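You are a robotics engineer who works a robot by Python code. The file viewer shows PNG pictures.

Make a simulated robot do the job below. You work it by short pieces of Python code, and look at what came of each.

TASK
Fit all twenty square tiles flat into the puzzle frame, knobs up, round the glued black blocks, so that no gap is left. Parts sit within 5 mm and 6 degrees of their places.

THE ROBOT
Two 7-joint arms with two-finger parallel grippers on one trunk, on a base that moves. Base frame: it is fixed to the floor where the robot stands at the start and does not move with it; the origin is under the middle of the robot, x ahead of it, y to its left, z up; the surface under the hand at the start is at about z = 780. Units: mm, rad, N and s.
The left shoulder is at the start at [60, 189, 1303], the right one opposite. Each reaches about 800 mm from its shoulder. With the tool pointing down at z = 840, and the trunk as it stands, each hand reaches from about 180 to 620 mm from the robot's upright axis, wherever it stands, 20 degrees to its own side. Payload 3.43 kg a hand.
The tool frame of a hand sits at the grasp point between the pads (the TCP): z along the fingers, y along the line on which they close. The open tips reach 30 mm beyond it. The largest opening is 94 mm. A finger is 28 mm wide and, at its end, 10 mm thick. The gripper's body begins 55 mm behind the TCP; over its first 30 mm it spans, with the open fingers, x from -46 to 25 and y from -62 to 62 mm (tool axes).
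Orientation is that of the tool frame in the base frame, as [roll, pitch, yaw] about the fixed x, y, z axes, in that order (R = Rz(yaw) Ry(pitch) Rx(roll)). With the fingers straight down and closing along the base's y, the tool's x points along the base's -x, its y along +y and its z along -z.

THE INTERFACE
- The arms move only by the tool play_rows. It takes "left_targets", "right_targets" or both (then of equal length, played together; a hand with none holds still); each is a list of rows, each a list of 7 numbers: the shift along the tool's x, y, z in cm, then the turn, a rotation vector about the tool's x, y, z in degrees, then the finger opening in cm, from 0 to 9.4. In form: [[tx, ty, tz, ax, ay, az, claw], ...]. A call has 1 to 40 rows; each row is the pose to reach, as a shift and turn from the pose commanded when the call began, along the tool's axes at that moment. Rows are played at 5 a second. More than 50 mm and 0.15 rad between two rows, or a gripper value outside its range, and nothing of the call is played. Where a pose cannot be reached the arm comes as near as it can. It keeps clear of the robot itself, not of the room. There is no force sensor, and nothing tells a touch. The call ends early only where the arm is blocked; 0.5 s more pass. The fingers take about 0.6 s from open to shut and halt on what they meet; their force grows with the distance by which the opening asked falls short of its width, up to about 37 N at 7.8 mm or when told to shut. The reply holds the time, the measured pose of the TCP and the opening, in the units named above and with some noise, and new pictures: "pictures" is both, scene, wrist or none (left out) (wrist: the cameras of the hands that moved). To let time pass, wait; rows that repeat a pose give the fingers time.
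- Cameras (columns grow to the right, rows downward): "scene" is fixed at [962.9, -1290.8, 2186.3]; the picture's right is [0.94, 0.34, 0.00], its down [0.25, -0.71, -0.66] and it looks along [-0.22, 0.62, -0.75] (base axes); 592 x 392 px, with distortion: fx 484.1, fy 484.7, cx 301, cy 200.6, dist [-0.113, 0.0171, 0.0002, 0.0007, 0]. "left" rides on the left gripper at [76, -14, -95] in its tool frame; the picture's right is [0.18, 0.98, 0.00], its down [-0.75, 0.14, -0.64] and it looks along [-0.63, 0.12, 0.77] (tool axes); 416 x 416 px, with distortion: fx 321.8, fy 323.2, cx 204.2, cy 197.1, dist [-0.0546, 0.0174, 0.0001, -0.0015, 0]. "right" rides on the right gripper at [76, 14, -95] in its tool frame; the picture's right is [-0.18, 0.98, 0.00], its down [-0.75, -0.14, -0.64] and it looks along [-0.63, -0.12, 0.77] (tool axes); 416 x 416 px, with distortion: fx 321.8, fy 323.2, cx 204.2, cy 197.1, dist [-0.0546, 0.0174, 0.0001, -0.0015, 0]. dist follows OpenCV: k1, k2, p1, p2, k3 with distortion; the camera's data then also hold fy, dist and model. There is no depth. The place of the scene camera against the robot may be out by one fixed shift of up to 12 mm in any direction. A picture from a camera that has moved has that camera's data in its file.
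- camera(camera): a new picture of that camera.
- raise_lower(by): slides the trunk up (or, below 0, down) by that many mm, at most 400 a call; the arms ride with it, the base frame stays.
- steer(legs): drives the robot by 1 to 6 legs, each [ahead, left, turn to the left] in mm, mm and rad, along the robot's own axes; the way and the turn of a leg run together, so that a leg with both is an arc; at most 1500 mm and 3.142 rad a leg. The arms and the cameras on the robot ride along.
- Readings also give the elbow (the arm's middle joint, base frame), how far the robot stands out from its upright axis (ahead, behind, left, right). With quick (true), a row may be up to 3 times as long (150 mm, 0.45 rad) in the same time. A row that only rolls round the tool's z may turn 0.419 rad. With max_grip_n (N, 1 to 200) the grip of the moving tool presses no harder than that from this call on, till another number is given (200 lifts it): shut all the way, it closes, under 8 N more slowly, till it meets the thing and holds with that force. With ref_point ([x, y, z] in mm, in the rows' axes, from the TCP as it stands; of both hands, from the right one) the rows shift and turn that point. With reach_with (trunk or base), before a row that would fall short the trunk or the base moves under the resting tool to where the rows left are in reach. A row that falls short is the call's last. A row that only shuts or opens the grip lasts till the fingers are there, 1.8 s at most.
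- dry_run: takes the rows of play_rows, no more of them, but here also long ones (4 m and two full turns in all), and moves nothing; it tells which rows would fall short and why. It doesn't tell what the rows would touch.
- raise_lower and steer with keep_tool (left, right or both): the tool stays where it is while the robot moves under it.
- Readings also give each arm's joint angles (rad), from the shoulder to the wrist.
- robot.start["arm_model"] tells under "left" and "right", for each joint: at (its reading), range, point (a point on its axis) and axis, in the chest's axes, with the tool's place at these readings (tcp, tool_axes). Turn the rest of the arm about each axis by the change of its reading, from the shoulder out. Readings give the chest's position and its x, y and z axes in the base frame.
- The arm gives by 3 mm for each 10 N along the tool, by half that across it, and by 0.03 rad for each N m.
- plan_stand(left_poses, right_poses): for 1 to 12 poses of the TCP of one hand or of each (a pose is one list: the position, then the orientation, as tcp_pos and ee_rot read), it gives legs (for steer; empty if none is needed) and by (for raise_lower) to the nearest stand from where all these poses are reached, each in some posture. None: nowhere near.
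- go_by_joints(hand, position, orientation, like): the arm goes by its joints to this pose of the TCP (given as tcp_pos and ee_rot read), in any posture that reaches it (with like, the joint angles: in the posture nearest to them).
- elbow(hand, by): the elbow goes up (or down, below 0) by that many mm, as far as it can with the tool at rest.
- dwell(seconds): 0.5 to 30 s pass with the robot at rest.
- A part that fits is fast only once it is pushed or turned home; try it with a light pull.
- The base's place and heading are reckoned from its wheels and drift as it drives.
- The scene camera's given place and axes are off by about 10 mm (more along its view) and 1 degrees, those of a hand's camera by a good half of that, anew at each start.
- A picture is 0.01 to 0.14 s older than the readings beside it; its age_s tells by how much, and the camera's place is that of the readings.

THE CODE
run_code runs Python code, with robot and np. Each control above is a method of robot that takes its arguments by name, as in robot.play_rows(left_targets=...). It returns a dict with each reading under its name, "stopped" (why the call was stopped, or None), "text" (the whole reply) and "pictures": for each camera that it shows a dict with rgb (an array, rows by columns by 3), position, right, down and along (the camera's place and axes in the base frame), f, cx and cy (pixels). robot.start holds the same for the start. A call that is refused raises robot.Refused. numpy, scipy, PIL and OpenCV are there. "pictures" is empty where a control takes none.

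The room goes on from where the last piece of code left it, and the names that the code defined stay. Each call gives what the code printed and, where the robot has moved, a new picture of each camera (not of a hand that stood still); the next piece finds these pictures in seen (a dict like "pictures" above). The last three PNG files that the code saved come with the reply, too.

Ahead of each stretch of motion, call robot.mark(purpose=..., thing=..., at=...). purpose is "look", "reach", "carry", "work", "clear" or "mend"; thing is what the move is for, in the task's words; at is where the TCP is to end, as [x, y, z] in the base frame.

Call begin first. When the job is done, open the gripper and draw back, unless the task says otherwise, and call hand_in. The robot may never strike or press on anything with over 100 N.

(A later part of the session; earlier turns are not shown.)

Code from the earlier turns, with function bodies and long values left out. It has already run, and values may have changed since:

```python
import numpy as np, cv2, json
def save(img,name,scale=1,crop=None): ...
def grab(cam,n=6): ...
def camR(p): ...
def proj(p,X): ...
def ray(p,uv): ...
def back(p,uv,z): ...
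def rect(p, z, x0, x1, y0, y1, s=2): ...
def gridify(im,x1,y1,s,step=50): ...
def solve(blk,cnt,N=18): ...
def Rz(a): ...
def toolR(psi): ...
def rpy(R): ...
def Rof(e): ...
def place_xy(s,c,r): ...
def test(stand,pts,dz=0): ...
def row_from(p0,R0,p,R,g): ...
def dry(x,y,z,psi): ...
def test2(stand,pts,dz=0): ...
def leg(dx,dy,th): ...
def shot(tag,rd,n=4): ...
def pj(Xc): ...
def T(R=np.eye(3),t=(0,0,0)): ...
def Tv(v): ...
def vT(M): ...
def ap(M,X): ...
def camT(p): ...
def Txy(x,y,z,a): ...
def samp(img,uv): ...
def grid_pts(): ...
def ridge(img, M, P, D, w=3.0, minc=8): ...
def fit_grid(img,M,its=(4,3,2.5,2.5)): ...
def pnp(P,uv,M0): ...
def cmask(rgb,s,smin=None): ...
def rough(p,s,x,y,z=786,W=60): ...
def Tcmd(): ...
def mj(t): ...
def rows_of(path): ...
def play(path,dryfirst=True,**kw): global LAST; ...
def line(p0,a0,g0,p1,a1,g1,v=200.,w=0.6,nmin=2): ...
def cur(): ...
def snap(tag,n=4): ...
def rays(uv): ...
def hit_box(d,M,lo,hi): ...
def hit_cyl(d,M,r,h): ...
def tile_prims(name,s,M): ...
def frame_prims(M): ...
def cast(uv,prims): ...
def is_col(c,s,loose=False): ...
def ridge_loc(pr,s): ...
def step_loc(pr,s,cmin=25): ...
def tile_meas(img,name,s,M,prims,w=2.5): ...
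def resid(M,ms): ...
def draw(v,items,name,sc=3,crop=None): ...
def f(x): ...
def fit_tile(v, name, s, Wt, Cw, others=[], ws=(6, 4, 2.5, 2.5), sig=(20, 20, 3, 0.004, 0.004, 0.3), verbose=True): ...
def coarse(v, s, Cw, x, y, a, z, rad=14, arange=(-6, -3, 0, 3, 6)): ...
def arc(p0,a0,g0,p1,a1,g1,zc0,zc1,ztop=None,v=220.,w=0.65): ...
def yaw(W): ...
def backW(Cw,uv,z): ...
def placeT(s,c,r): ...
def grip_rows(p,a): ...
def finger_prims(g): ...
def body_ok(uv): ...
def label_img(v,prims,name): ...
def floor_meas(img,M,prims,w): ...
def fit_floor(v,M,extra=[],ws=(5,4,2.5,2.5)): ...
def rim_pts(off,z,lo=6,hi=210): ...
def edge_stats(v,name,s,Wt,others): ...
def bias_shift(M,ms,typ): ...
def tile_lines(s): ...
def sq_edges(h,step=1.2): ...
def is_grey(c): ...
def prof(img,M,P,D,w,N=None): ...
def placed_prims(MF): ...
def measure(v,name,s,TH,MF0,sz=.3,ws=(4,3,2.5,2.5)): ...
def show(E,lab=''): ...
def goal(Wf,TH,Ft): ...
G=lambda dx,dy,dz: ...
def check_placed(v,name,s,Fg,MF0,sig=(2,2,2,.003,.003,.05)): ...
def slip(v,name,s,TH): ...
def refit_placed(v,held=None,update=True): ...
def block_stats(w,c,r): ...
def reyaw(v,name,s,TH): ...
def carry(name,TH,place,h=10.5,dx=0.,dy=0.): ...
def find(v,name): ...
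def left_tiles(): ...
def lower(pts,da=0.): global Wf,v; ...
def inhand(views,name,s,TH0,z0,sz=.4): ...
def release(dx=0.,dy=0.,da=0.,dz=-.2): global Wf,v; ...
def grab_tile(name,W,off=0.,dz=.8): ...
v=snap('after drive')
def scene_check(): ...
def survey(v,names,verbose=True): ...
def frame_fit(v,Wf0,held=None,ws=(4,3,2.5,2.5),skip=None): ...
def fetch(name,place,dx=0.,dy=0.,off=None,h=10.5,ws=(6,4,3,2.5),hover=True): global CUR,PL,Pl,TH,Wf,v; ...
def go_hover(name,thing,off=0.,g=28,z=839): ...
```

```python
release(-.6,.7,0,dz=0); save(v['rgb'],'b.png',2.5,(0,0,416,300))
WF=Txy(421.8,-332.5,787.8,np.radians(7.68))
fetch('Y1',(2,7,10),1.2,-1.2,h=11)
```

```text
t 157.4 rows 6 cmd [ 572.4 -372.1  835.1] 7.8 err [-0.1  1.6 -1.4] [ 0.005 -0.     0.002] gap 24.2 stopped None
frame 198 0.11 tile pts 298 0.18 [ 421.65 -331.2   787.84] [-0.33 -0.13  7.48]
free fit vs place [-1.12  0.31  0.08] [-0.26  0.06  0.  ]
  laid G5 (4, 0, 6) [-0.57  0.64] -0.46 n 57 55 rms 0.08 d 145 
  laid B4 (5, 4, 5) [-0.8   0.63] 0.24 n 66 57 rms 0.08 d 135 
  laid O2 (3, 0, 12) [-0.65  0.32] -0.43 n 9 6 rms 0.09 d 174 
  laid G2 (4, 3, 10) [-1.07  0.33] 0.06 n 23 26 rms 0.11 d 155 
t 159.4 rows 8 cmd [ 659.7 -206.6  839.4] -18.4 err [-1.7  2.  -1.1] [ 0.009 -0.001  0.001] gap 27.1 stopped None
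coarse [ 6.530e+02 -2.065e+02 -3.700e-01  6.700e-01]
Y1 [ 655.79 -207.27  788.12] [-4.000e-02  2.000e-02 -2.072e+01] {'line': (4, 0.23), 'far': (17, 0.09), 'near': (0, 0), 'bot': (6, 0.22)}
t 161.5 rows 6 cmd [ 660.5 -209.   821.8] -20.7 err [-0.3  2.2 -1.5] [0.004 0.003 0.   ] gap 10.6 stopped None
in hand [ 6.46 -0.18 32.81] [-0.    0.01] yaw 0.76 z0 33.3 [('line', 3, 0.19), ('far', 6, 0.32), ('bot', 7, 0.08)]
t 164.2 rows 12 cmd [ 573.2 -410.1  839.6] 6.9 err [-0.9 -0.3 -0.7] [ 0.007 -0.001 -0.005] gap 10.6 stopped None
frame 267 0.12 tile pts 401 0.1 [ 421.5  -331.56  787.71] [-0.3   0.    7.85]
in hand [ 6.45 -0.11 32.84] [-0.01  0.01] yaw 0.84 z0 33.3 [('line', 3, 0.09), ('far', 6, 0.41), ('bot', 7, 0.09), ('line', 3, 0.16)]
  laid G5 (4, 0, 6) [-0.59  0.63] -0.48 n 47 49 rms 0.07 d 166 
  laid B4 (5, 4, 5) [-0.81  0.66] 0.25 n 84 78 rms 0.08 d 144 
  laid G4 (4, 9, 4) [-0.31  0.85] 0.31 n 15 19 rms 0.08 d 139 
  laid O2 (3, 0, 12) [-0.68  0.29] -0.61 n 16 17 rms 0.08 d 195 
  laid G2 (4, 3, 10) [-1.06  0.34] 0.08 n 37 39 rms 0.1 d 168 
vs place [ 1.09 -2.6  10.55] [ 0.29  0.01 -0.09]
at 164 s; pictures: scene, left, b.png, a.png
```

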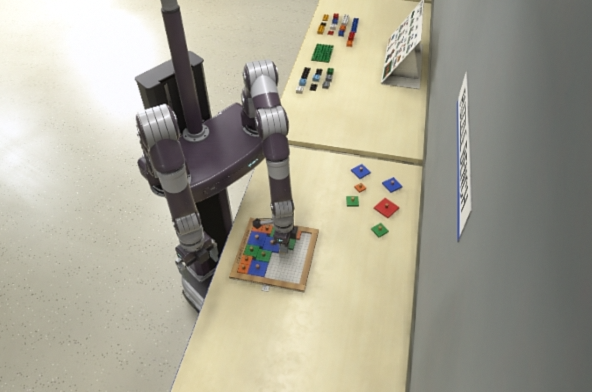

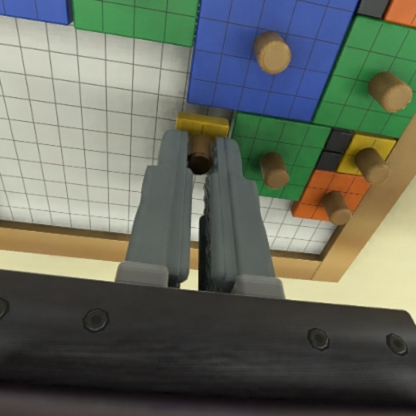

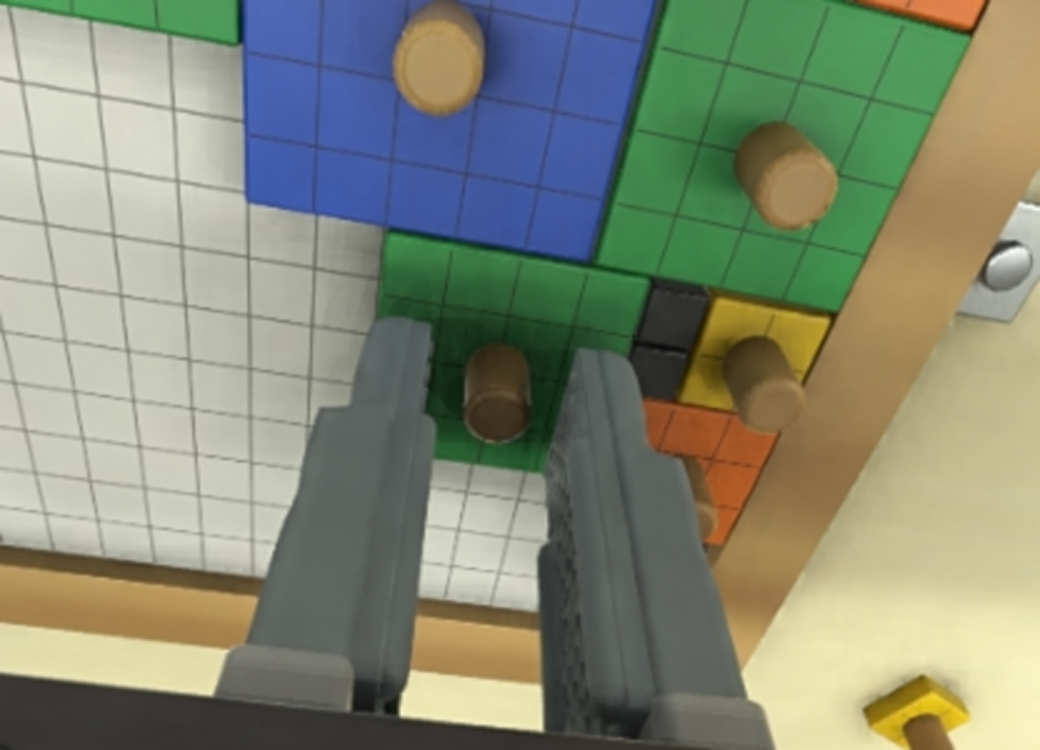

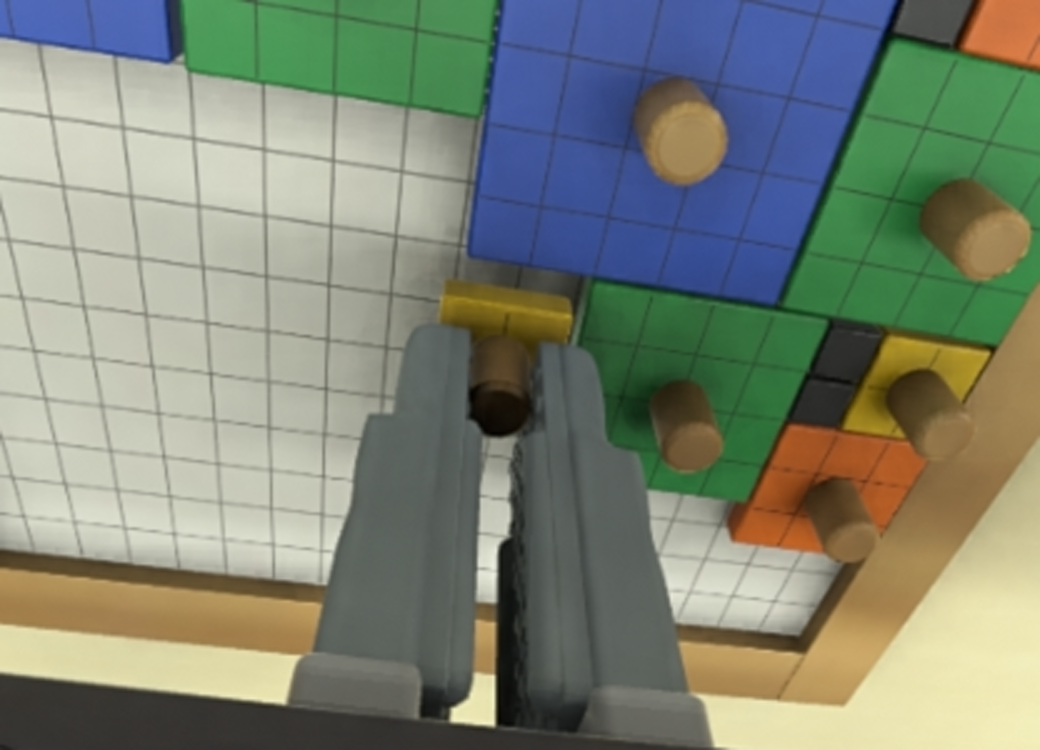

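```python
E=lower([(.8,-1.8,8.),(.5,-1.2,5.),(-.5,.2,2.)])
```

```text
t 165.2 rows 3 cmd [ 571.2 -407.6  831. ] 7.0 err [-0.3  1.7 -1.2] [ 0.008 -0.    -0.001] gap 10.6 stopped None
frame 254 0.11 tile pts 394 0.09 [ 420.94 -331.4   787.71] [-0.42 -0.01  7.45]
vs place [0.7  0.87 1.77] [0.42 0.01 0.4 ]
slip (3, 0.16)
at 165 s; pictures: scene, left, a.png
```

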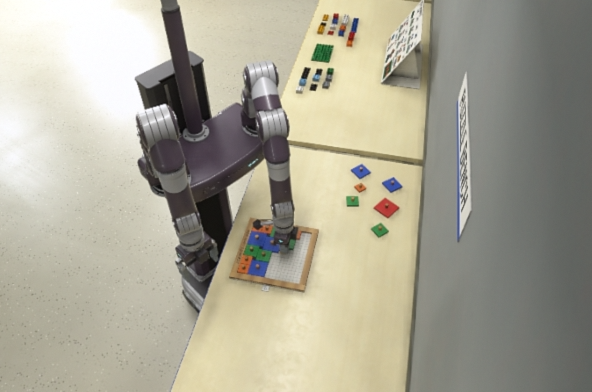

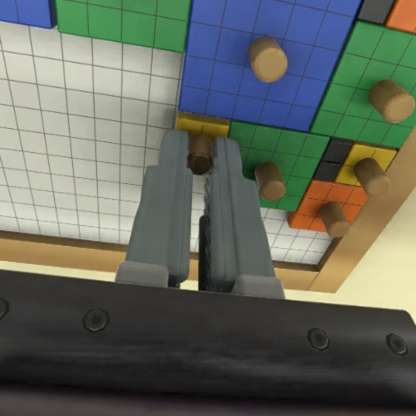

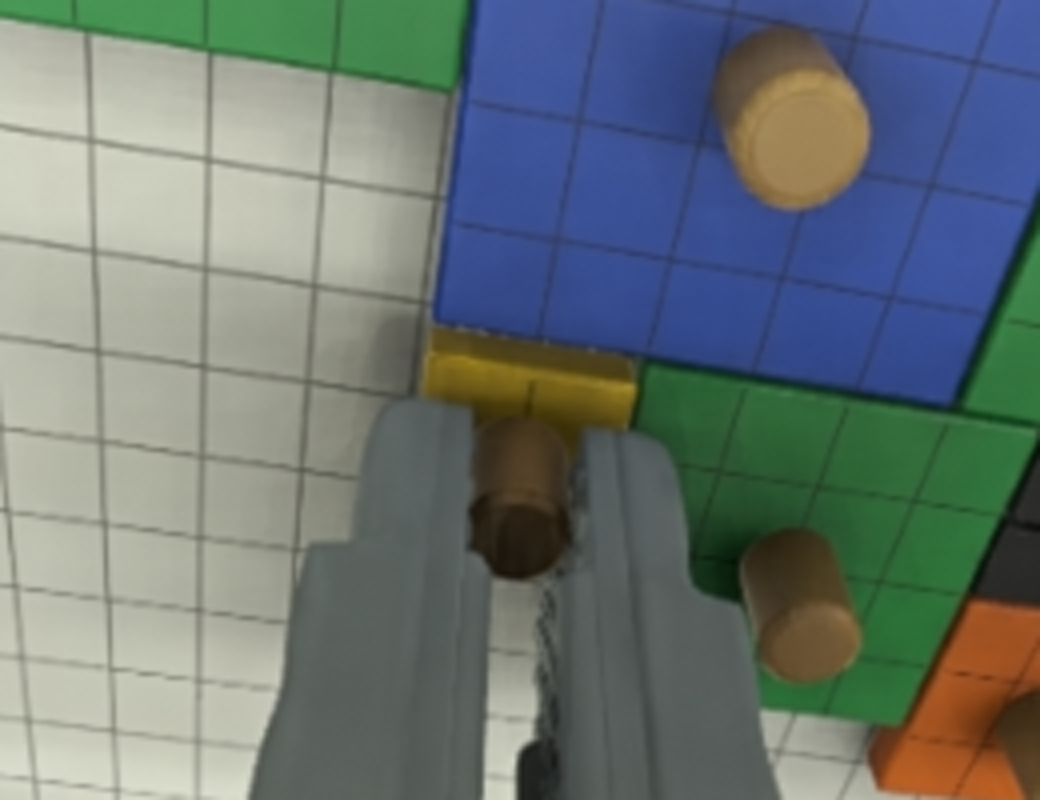

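```python
release(-.6,.7,0,dz=0); save(v['rgb'],'b.png',2.5,(0,0,416,300))
WF=Txy(421.5,-331.7,787.8,np.radians(7.62))
fetch('G3',(4,9,8),1.4,-1.,h=11)
```

```text
t 166.9 rows 6 cmd [ 570.  -407.9  835.3] 6.6 err [-1.1  2.7 -1.9] [ 0.003 -0.002 -0.004] gap 24.1 stopped None
frame 244 0.11 tile pts 411 0.09 [ 421.91 -332.57  788.18] [-0.22 -0.    7.62]
free fit vs place [-1.65  0.56  0.6 ] [-0.08  0.28 -0.42]
  laid G5 (4, 0, 6) [-0.6   0.64] -0.48 n 47 52 rms 0.08 d 161 
  laid B4 (5, 4, 5) [-0.81  0.57] -0.03 n 92 81 rms 0.08 d 139 
  laid G4 (4, 9, 4) [-0.32  0.88] 0.27 n 24 22 rms 0.07 d 135 
  laid O2 (3, 0, 12) [-0.74  0.29] -0.55 n 18 17 rms 0.1 d 191 
  laid G2 (4, 3, 10) [-1.06  0.38] 0.15 n 30 28 rms 0.1 d 165 
t 170.4 rows 12 cmd [ 733.7 -100.1  839.4] 19.0 err [ 0.7 -0.2 -0.8] [0.001 0.001 0.   ] gap 27.2 stopped None
coarse [ 7.3116e+02 -9.8630e+01  3.3000e-01  7.1000e-01]
G3 [732.85 -97.58 787.63] [-0.14  0.11 19.13] {'line': (97, 0.11), 'far': (56, 0.22), 'near': (30, 0.2), 'bot': (37, 0.08)}
t 172.3 rows 6 cmd [732.8 -97.6 821.5] 19.1 err [-0.9 -0.6 -0.5] [ 0.006 -0.001 -0.004] gap 10.5 stopped None
in hand [-0.4  -0.18 32.99] [-0.37  0.37] yaw 0.02 z0 33.3 [('line', 27, 0.13), ('far', 33, 0.22), ('bot', 37, 0.07)]
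t 176.5 rows 16 cmd [ 559.  -447.3  839.8] 7.6 err [-0.8  1.8 -1.5] [ 0.003  0.    -0.002] gap 10.5 stopped None
frame 213 0.13 tile pts 571 0.1 [ 421.47 -331.8   787.55] [-0.15 -0.07  7.59]
in hand [-0.41 -0.19 32.96] [-0.56  0.51] yaw -0.08 z0 33.3 [('line', 26, 0.1), ('far', 33, 0.22), ('bot', 37, 0.12), ('line', 26, 0.14)]
  laid B5 (5, 3, 0) [-0.32  0.08] -0.33 n 8 18 rms 0.05 d 159 
  laid G5 (4, 0, 6) [-0.59  0.58] -0.52 n 26 23 rms 0.05 d 192 
  laid B4 (5, 4, 5) [-0.81  0.54] -0.04 n 97 104 rms 0.08 d 161 
  laid G4 (4, 9, 4) [-0.33  0.89] 0.25 n 54 46 rms 0.08 d 141 
  laid O2 (3, 0, 12) [-0.6   0.34] -0.42 n 17 17 rms 0.08 d 223 (not used)
  laid B2 (5, 13, 3) [-0.68  0.18] 0.12 n 45 49 rms 0.07 d 145 
  laid G2 (4, 3, 10) [-1.06  0.31] 0.05 n 54 48 rms 0.09 d 192 
vs place [ 1.56 -0.9  10.79] [-0.41  0.58 -0.07]
at 176 s; pictures: scene, left, b.png, a.png
```

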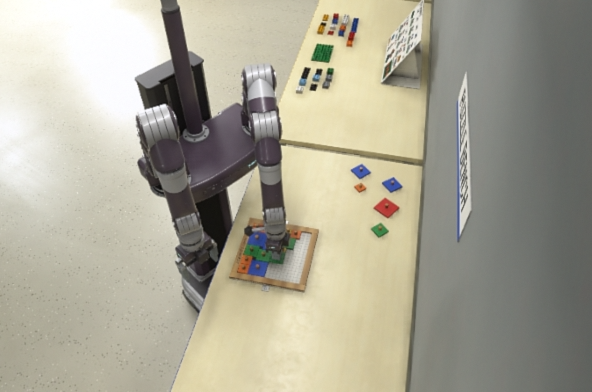

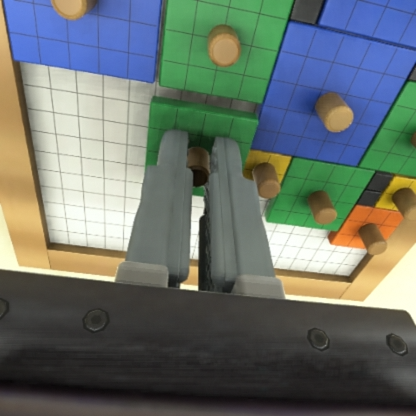

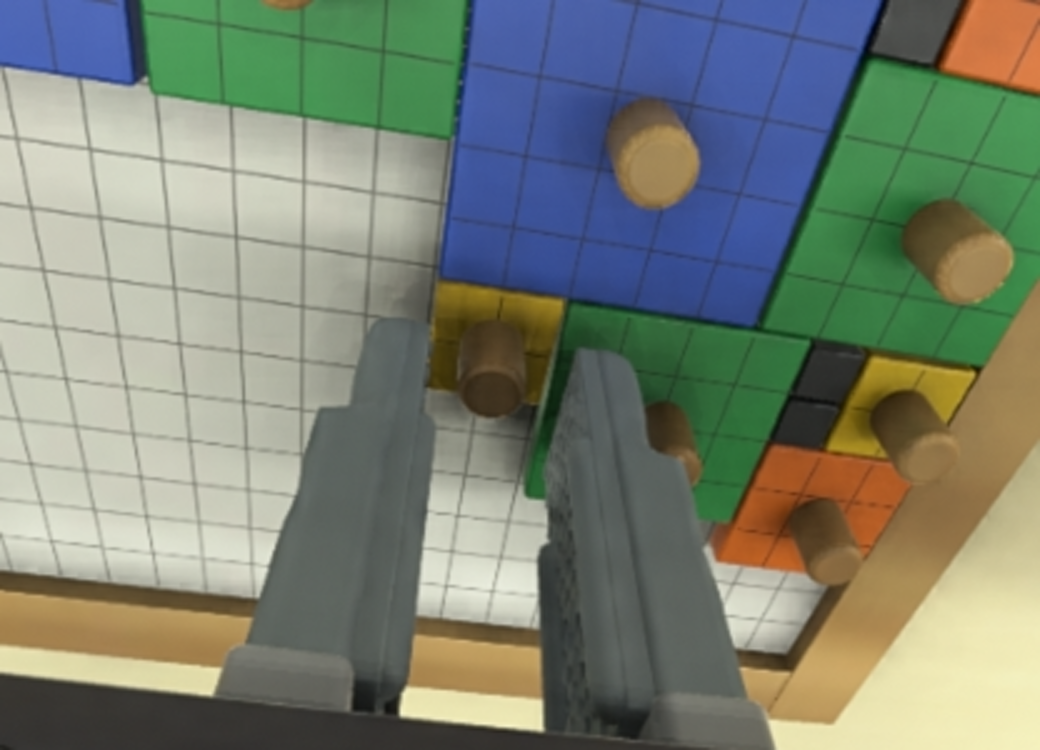

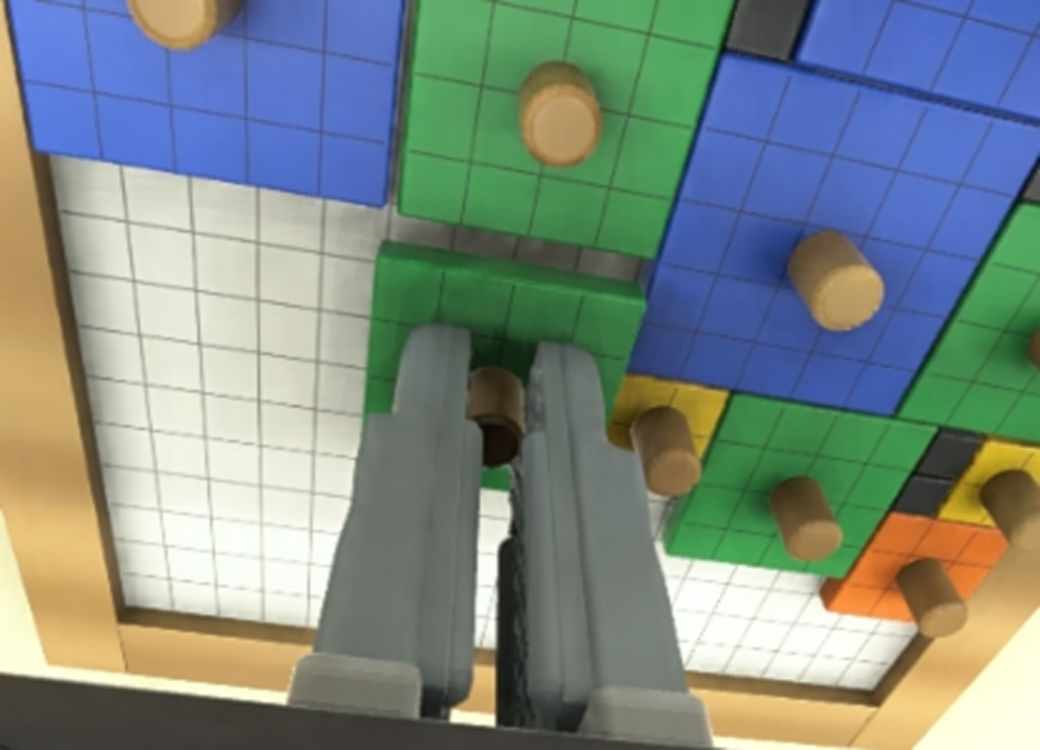

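```python
E=lower([(1.3,-.7,8.),(.9,-.4,5.),(-.4,.5,2.2)])
```

```text
t 177.4 rows 3 cmd [ 556.9 -446.2  831.2] 7.7 err [-0.7  1.8 -3.1] [ 0.005  0.001 -0.003] gap 10.5 stopped None
frame 202 0.12 tile pts 595 0.09 [ 422.14 -332.09  788.57] [-0.28 -0.1   7.66]
vs place [-1.19  0.71  0.8 ] [-0.28  0.62 -0.07]
slip (28, 0.14)
at 177 s; pictures: scene, left, a.png
```

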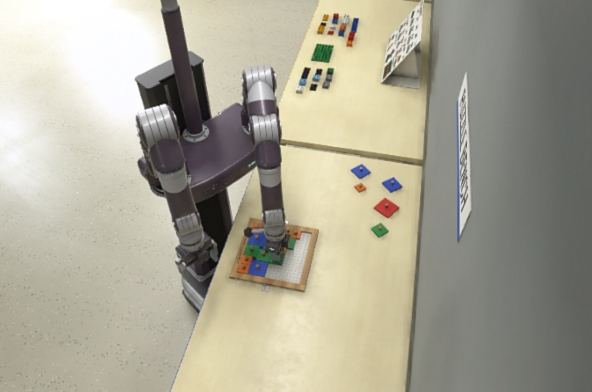

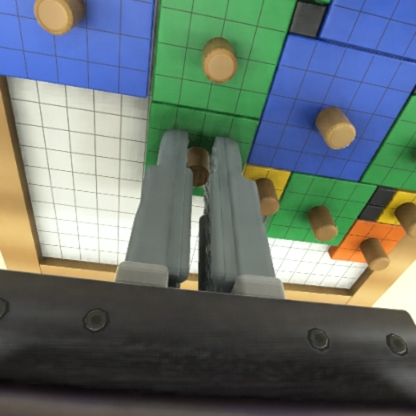

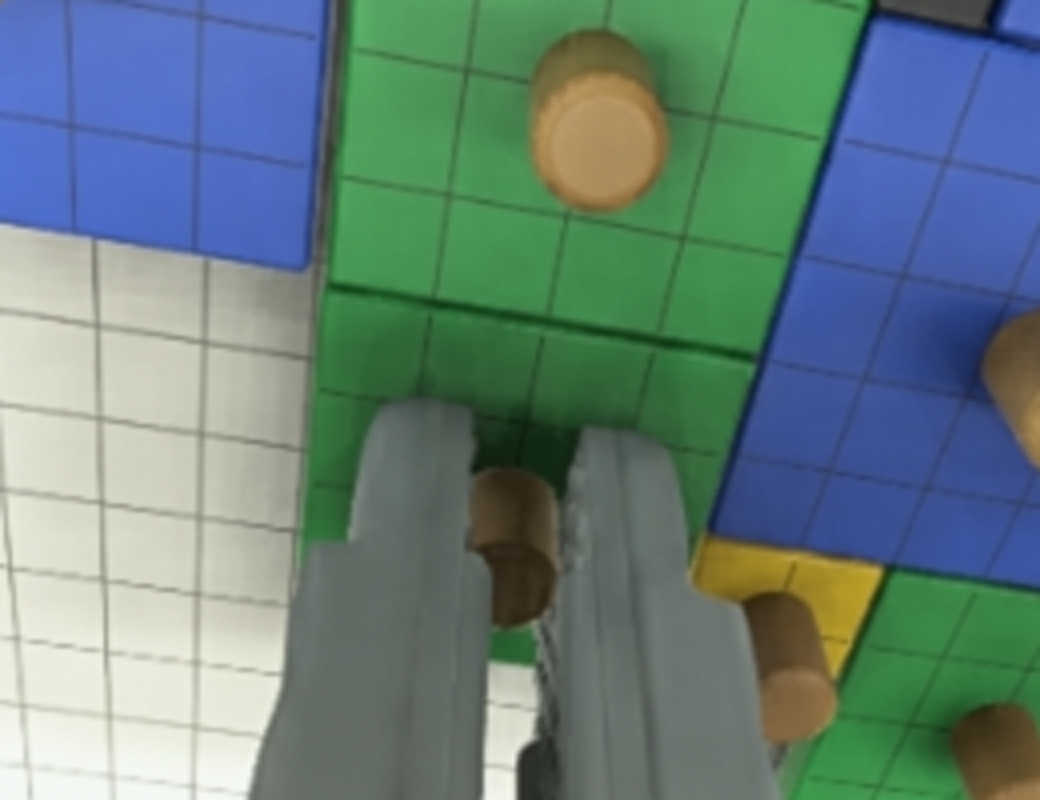

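```python
release(-1.,.7,0,dz=0); save(v['rgb'],'b.png',2.5,(0,0,416,300))
WF=Txy(421.7,-331.7,788.,np.radians(7.62))
fetch('B3',(5,13,8),1.8,.4,h=10.8)
```

```text
t 179.2 rows 6 cmd [ 557.1 -446.2  836.4] 7.7 err [-2.1  1.6 -1.9] [ 0.005  0.003 -0.003] gap 24.1 stopped None
frame 199 0.13 tile pts 657 0.11 [ 422.28 -332.59  787.81] [-0.38 -0.06  7.73]
free fit vs place [-1.13  0.61  0.25] [0.02 0.18 0.01]
  laid B5 (5, 3, 0) [-0.33  0.06] -0.19 n 16 20 rms 0.06 d 154 
  laid G5 (4, 0, 6) [-0.59  0.59] -0.51 n 27 25 rms 0.07 d 188 
  laid B4 (5, 4, 5) [-0.81  0.57] -0.05 n 100 104 rms 0.08 d 157 
  laid G4 (4, 9, 4) [-0.39  0.9 ] 0.18 n 63 50 rms 0.09 d 138 
  laid O2 (3, 0, 12) [-0.65  0.36] -0.43 n 15 17 rms 0.08 d 221 (not used)
  laid B2 (5, 13, 3) [-0.68  0.19] 0.12 n 48 52 rms 0.09 d 142 
  laid G2 (4, 3, 10) [-1.05  0.34] 0.09 n 45 43 rms 0.09 d 189 
  laid G3 (4, 9, 8) [-0.98  0.64] 0.0 n 29 35 rms 0.21 d 156 
t 183.3 rows 16 cmd [723.   68.7 839.4] -35.5 err [0.7 0.3 0.1] [ 0.006 -0.003 -0.   ] gap 27.7 stopped None
coarse [ 7.20e+02  6.82e+01 -6.20e-01  6.90e-01]
B3 [721.81  66.87 787.49] [ -0.39   0.06 -36.07] {'line': (156, 0.11), 'far': (73, 0.18), 'near': (19, 0.28), 'bot': (47, 0.07)}
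t 185.3 rows 6 cmd [721.8  66.9 821.4] -36.1 err [-0.5  0.3  1.2] [ 0.004 -0.006 -0.003] gap 10.6 stopped None
in hand [-0.36 -0.06 35.26] [-0.1  -0.02] yaw 0.11 z0 33.3 [('line', 86, 0.11), ('far', 74, 0.15), ('bot', 47, 0.07)]
t 190.6 rows 21 cmd [ 572.6 -498.7  842.1] 7.5 err [ 0.2  1.5 -2.7] [ 0.005  0.002 -0.007] gap 10.6 stopped None
frame 139 0.13 tile pts 380 0.1 [ 420.73 -332.09  788.63] [-0.26 -0.1   7.8 ]
in hand [-0.41 -0.06 35.25] [-0.14  0.04] yaw 0.11 z0 33.3 [('line', 86, 0.14), ('far', 74, 0.15), ('bot', 47, 0.14), ('line', 83, 0.17)]
  laid B4 (5, 4, 5) [-0.84  0.51] 0.08 n 33 27 rms 0.09 d 188 
  laid G4 (4, 9, 4) [-0.37  0.9 ] 0.18 n 61 46 rms 0.07 d 155 
  laid B2 (5, 13, 3) [-0.65  0.21] 0.11 n 54 52 rms 0.07 d 139 
  laid G2 (4, 3, 10) [-1.05  0.32] 0.1 n 25 33 rms 0.08 d 218 (not used)
  laid G3 (4, 9, 8) [-0.97  0.63] -0.0 n 52 55 rms 0.1 d 169 
vs place [2.3  0.16 9.11] [ 0.12  0.15 -0.18]
at 191 s; pictures: scene, left, b.png, a.png
```

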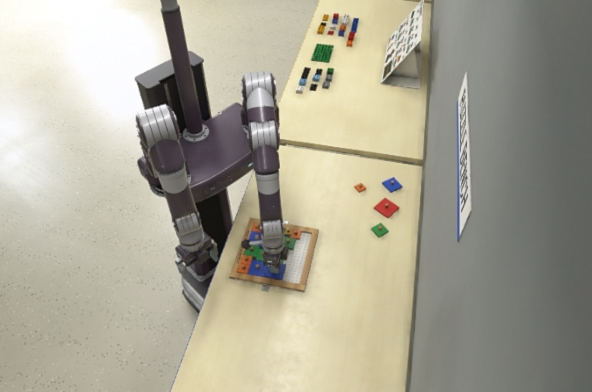

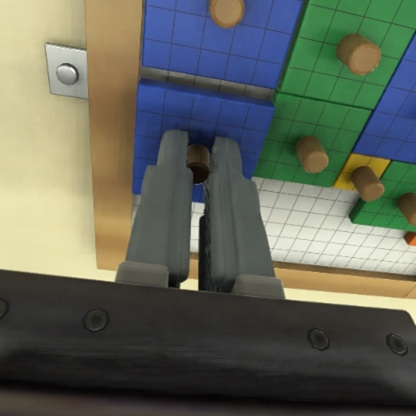

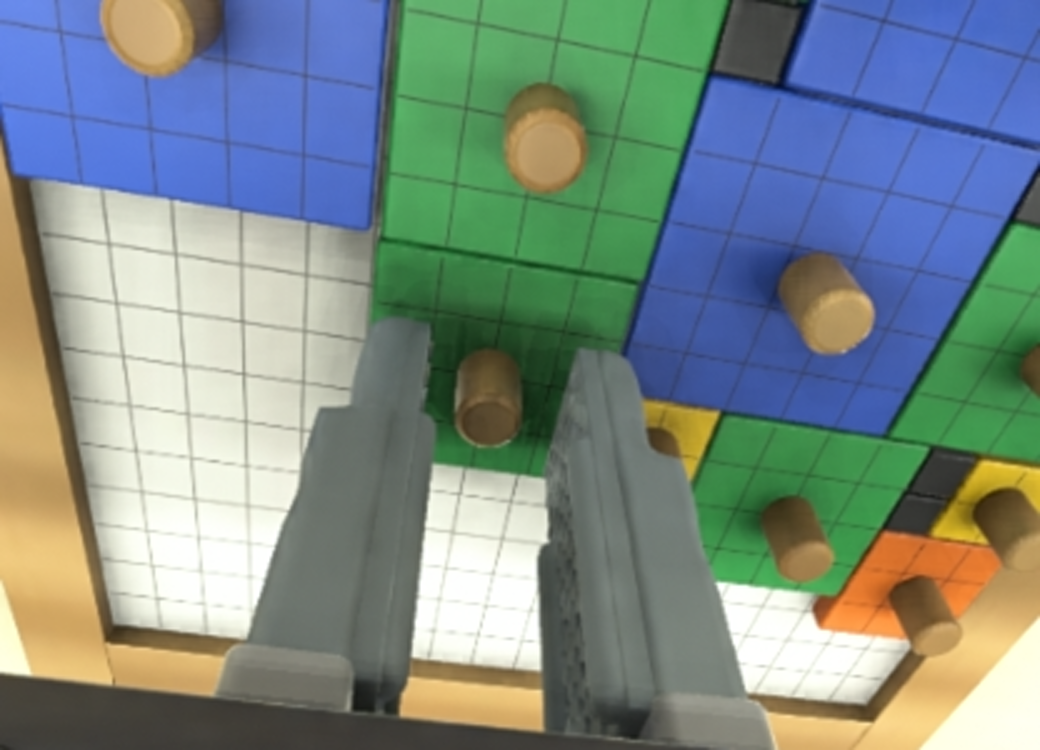

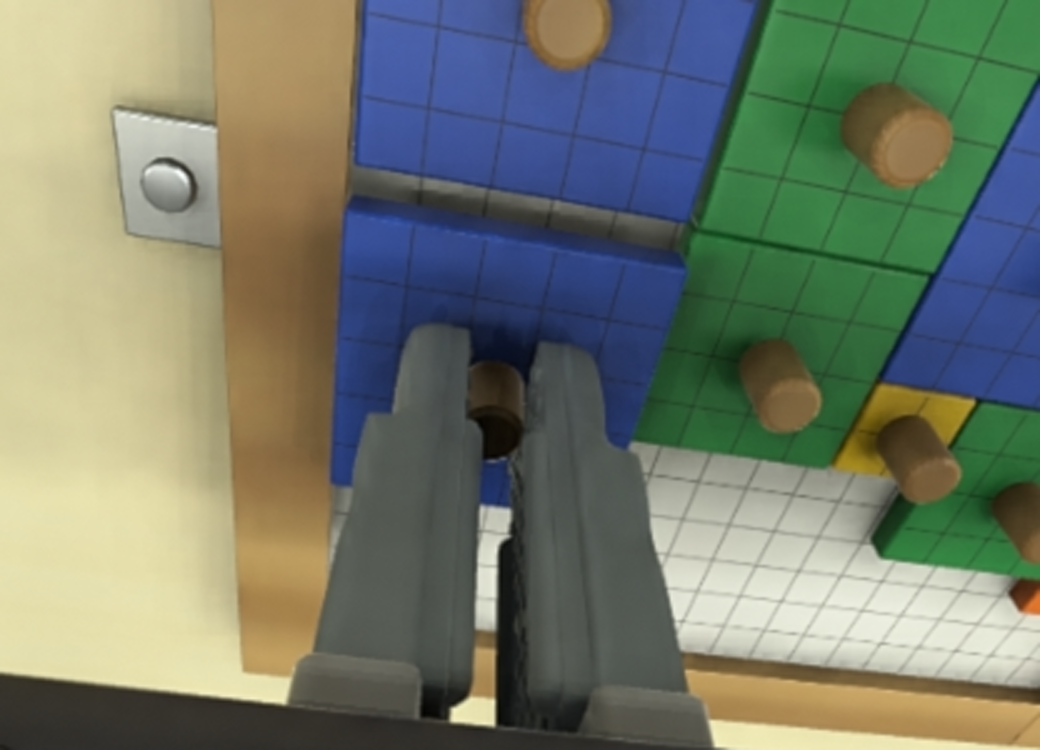

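```python
E=lower([(2.1,.35,7.6),(1.8,.35,5.6),(1.2,.2,3.8),(-.3,0,2.2)])
```

```text
t 191.8 rows 4 cmd [ 570.1 -499.2  835.1] 7.7 err [-0.5  0.2 -1. ] [ 0.006 -0.    -0.001] gap 10.6 stopped None
frame 133 0.12 tile pts 382 0.09 [ 421.2  -330.87  787.41] [-0.39 -0.1   7.48]
vs place [ 0.12 -0.47  2.98] [0.25 0.14 0.32]
slip (81, 0.18)
at 192 s; pictures: scene, left, a.png
```

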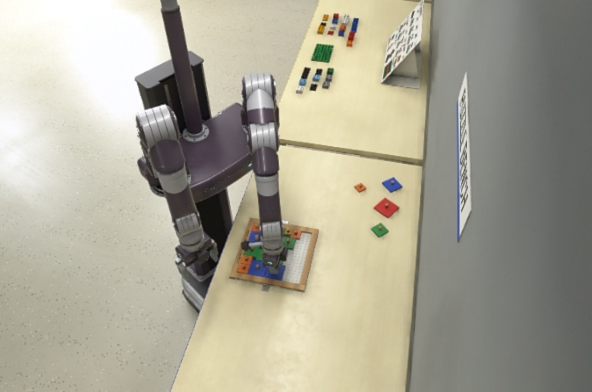

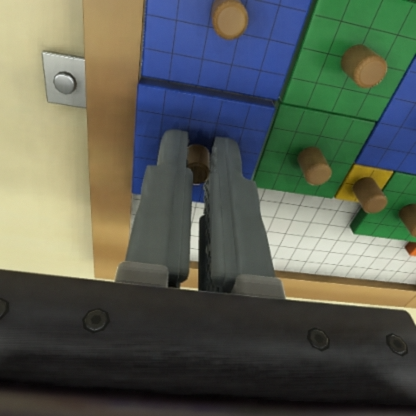

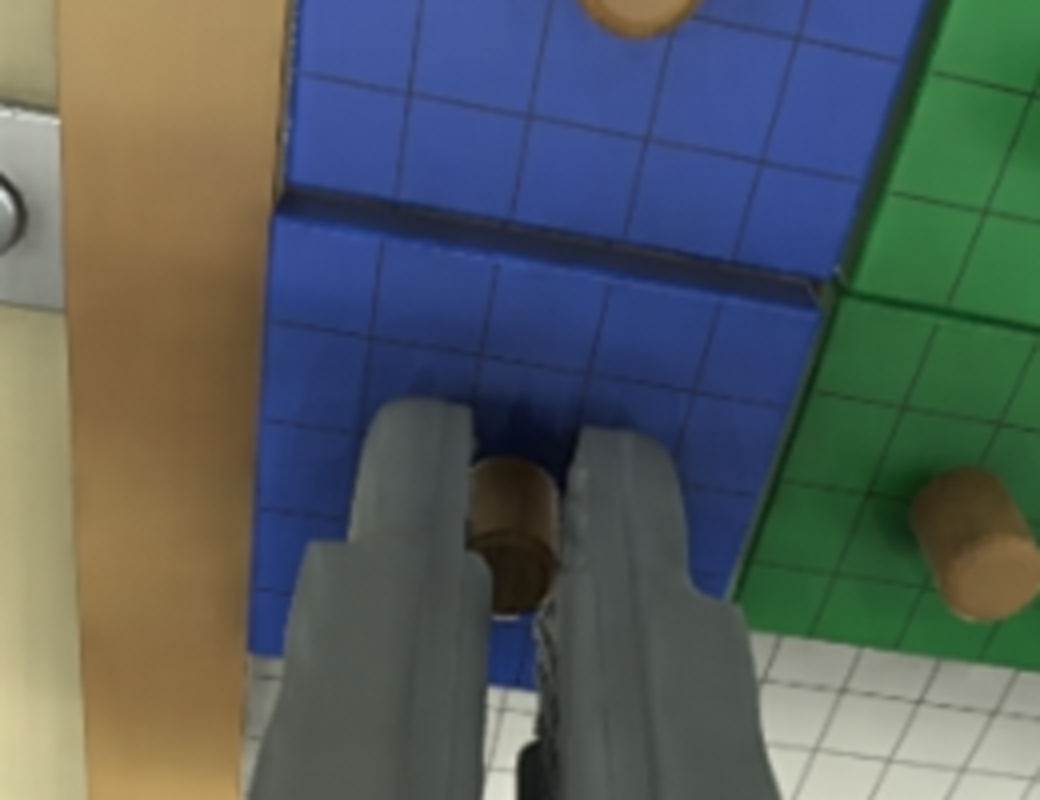

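```python
release(-1.,-.4,0,dz=0); save(v['rgb'],'b.png',2.5,(0,0,416,300))
WF=Txy(421.5,-331.8,788.,np.radians(7.62))
fetch('O1',(3,0,15),-.3,-1.8,h=11)
```

```text
t 193.7 rows 6 cmd [ 569.  -499.3  838.2] 7.4 err [-0.7  0.7 -3. ] [0.002 0.001 0.001] gap 24.4 stopped None
frame 145 0.13 tile pts 490 0.13 [ 422.15 -330.8   788.22] [-0.25 -0.08  7.45]
free fit vs place [-1.58  0.15 -0.1 ] [ 0.01  0.08 -0.06]
  laid B4 (5, 4, 5) [-0.8   0.51] 0.06 n 33 28 rms 0.08 d 187 
  laid G4 (4, 9, 4) [-0.36  0.87] 0.22 n 61 55 rms 0.07 d 153 
  laid B2 (5, 13, 3) [-0.77  0.16] -0.05 n 64 57 rms 0.08 d 137 
  laid G2 (4, 3, 10) [-1.05  0.35] 0.06 n 25 31 rms 0.09 d 218 (not used)
  laid G3 (4, 9, 8) [-0.95  0.63] 0.07 n 48 47 rms 0.09 d 169 
  laid B3 (5, 13, 8) [-1.62  0.14] -0.08 n 40 56 rms 0.12 d 158 
t 197.8 rows 15 cmd [744.8 -16.4 839.4] 52.6 err [ 0.6  0.3 -1.6] [ 0.002  0.002 -0.004] gap 27.4 stopped None
coarse [741.34 -21.04   0.97   0.81]
O1 [742.56 -19.83 788.1 ] [-0.08 -0.17 52.34] {'line': (37, 0.11), 'far': (41, 0.14), 'near': (25, 0.28), 'bot': (27, 0.15)}
t 199.7 rows 6 cmd [745.  -16.7 821.8] 52.3 err [-1.7  0.9 -2.2] [0.003 0.    0.002] gap 10.6 stopped None
in hand [ 2.5  -0.17 32.71] [-0.06  0.01] yaw -0.15 z0 33.3 [('line', 8, 0.12), ('far', 12, 0.27), ('bot', 27, 0.09)]
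t 203.7 rows 15 cmd [ 622.5 -324.7  839.7] 7.8 err [-1.1 -0.6 -2. ] [ 0.005 -0.001 -0.001] gap 10.6 stopped None
frame 97 0.14 tile pts 104 0.11 [ 421.64 -329.69  788.84] [-0.11 -0.06  7.56]
in hand [ 2.51 -0.15 32.7 ] [-0.07  0.01] yaw -0.17 z0 33.3 [('line', 8, 0.06), ('far', 12, 0.32), ('bot', 26, 0.09), ('line', 8, 0.1)]
  laid O2 (3, 0, 12) [-0.72  0.28] -0.47 n 23 21 rms 0.08 d 143 
  laid G2 (4, 3, 10) [-1.07  0.32] 0.1 n 31 29 rms 0.08 d 140 
vs place [-0.68 -3.66  9.94] [0.04 0.06 0.04]
at 204 s; pictures: scene, left, b.png, a.png
```

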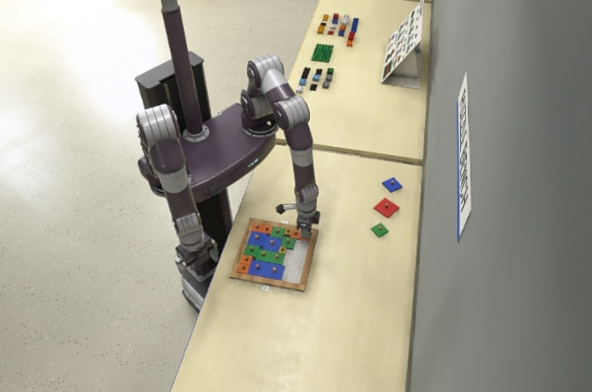

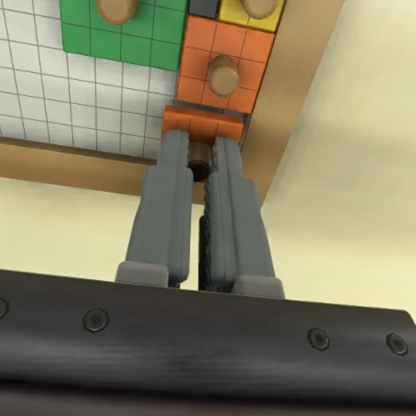

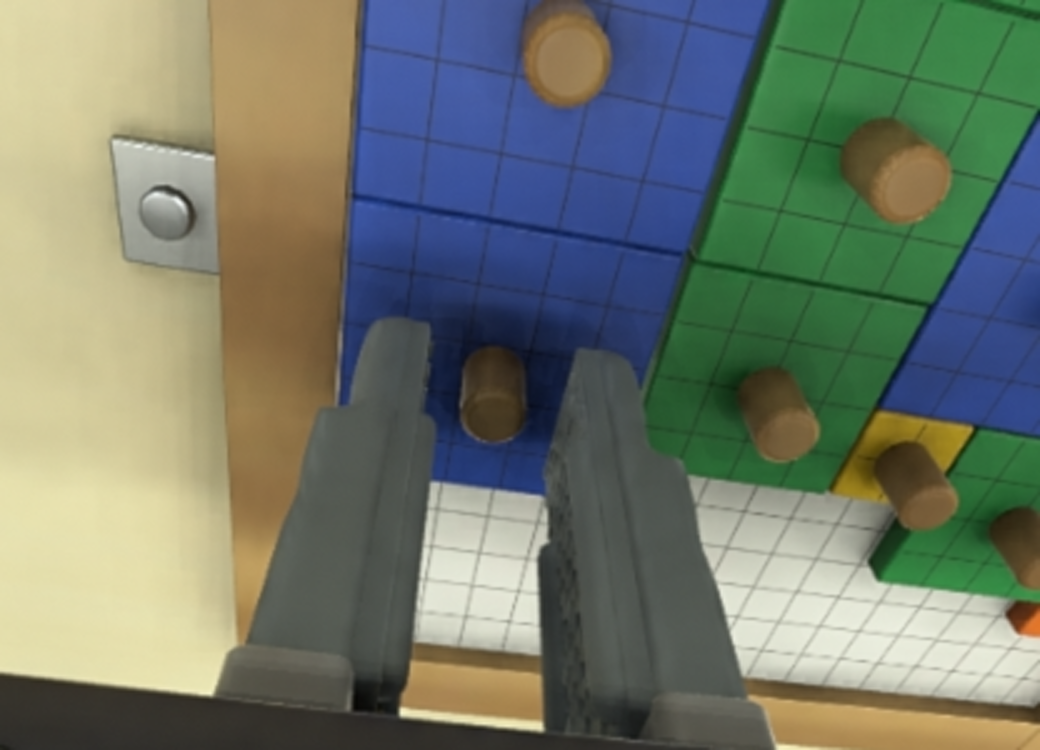

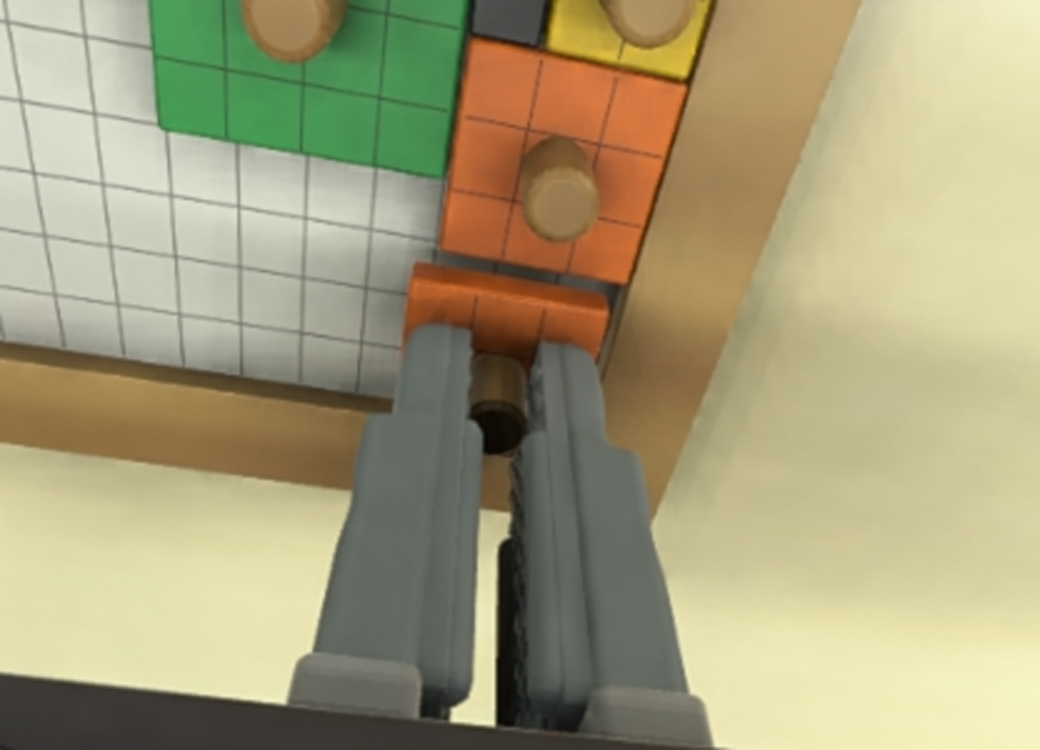

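```python
E=lower([(-.55,-3.4,8.6),(-.55,-3.1,7.),(-.55,-2.6,4.8),(-.5,-1.,2.4)])
```

```text
t 204.8 rows 4 cmd [ 622.4 -322.1  832.2] 7.7 err [-0.9  1.8 -0.8] [ 0.007  0.001 -0.   ] gap 10.6 stopped None
frame 86 0.14 tile pts 103 0.1 [ 421.66 -330.92  788.34] [-0.16 -0.11  7.48]
vs place [-0.33  0.48  2.7 ] [0.09 0.12 0.08]
slip (8, 0.11)
at 205 s; pictures: scene, left, a.png
```

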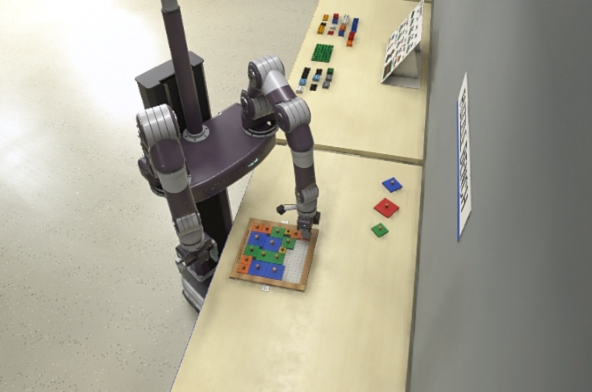

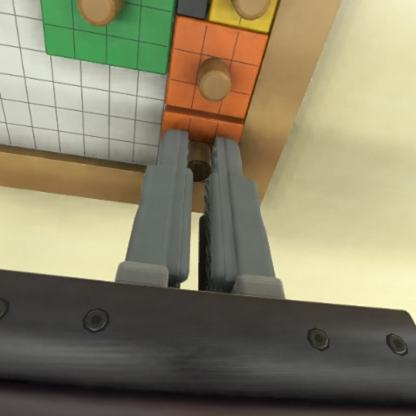

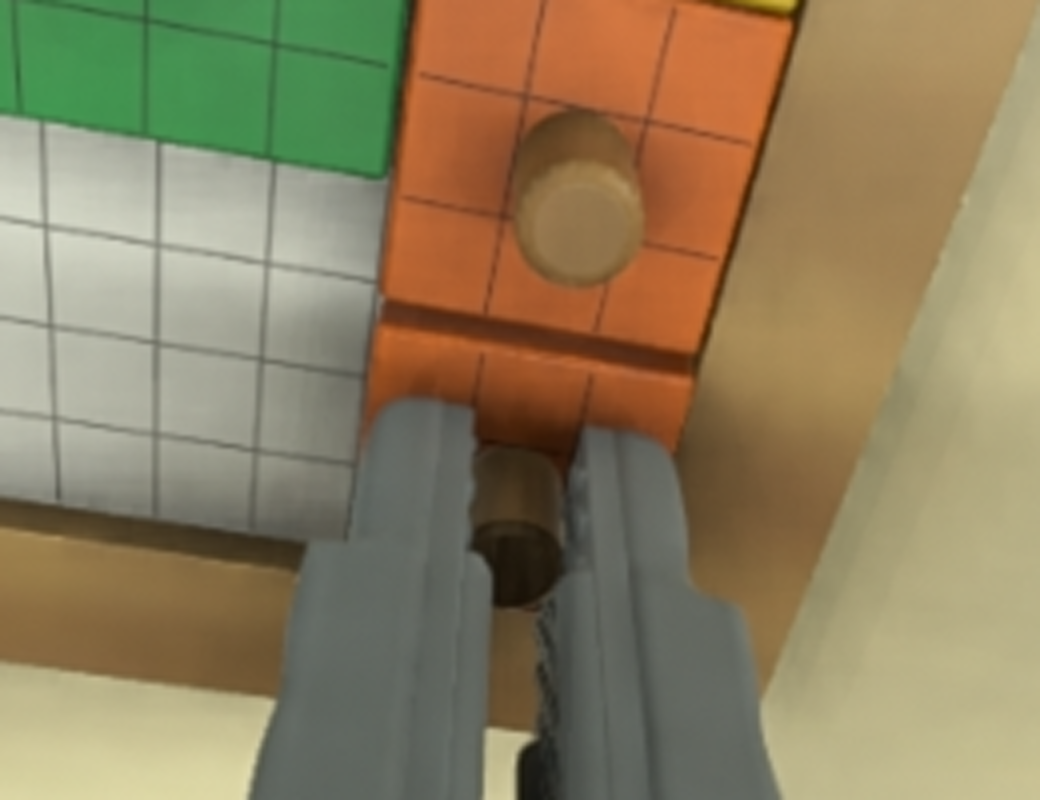

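```python
release(-.3,.5,0,dz=0); save(v['rgb'],'b.png',2.5,(0,0,416,300))
WF=Txy(421.6,-331.3,788.2,np.radians(7.58))
fetch('G1',(4,3,14),-.6,-1.4,h=11)
```

```text
t 206.6 rows 6 cmd [ 622.4 -322.   835.5] 7.6 err [-1.3  1.7  0.2] [-0.001 -0.001  0.004] gap 24.5 stopped None
frame 84 0.15 tile pts 129 0.13 [ 421.74 -331.35  788.37] [ 0.11 -0.05  7.41]
free fit vs place [-0.95  0.55  0.31] [ 0.02 -0.02 -0.1 ]
  laid O2 (3, 0, 12) [-0.71  0.28] -0.5 n 23 20 rms 0.07 d 139 
  laid G2 (4, 3, 10) [-1.08  0.33] 0.12 n 30 29 rms 0.06 d 138 
  laid O1 (3, 0, 15) [-0.77  0.57] -0.12 n 13 14 rms 0.07 d 154 
t 209.0 rows 10 cmd [ 867.  -199.   839.4] -37.4 err [1.6 2.  1. ] [0.001 0.004 0.004] gap 28.1 stopped None
coarse [ 8.6345e+02 -2.0004e+02 -7.0000e-01  7.3000e-01]
G1 [ 865.47 -201.06  787.09] [ 1.000e-02 -2.400e-01 -3.757e+01] {'line': (92, 0.13), 'far': (59, 0.25), 'near': (0, 0), 'bot': (37, 0.22)}
t 210.9 rows 6 cmd [ 865.5 -201.1  821.2] -37.6 err [-0.8  1.6 -2. ] [ 0.007  0.001 -0.001] gap 10.6 stopped None
in hand [-0.39 -0.13 32.38] [-0.25 -0.04] yaw 0.33 z0 33.3 [('line', 33, 0.12), ('far', 31, 0.24), ('bot', 37, 0.13)]
t 214.0 rows 14 cmd [ 619.  -366.8  839.6] 7.2 err [-1.4  1.3 -2.3] [ 0.007 -0.002  0.   ] gap 10.6 stopped None
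frame 122 0.13 tile pts 180 0.1 [ 422.64 -331.7   788.09] [-0.24 -0.1   7.56]
in hand [-0.38 -0.12 32.37] [-0.32 -0.03] yaw 0.29 z0 33.3 [('line', 33, 0.1), ('far', 31, 0.29), ('bot', 37, 0.12), ('line', 29, 0.1)]
  laid Y2 (2, 0, 10) [0.08 0.07] 0.0 n 3 5 rms 0.06 d 151 (not used)
  laid O2 (3, 0, 12) [-0.72  0.27] -0.48 n 20 20 rms 0.07 d 156 
  laid G2 (4, 3, 10) [-1.07  0.33] 0.06 n 59 49 rms 0.08 d 141 
  laid O1 (3, 0, 15) [-0.68  0.52] -0.0 n 12 12 rms 0.1 d 171 
vs place [-1.52 -0.86 10.52] [-0.08  0.07 -0.02]
at 214 s; pictures: scene, left, b.png, a.png
```

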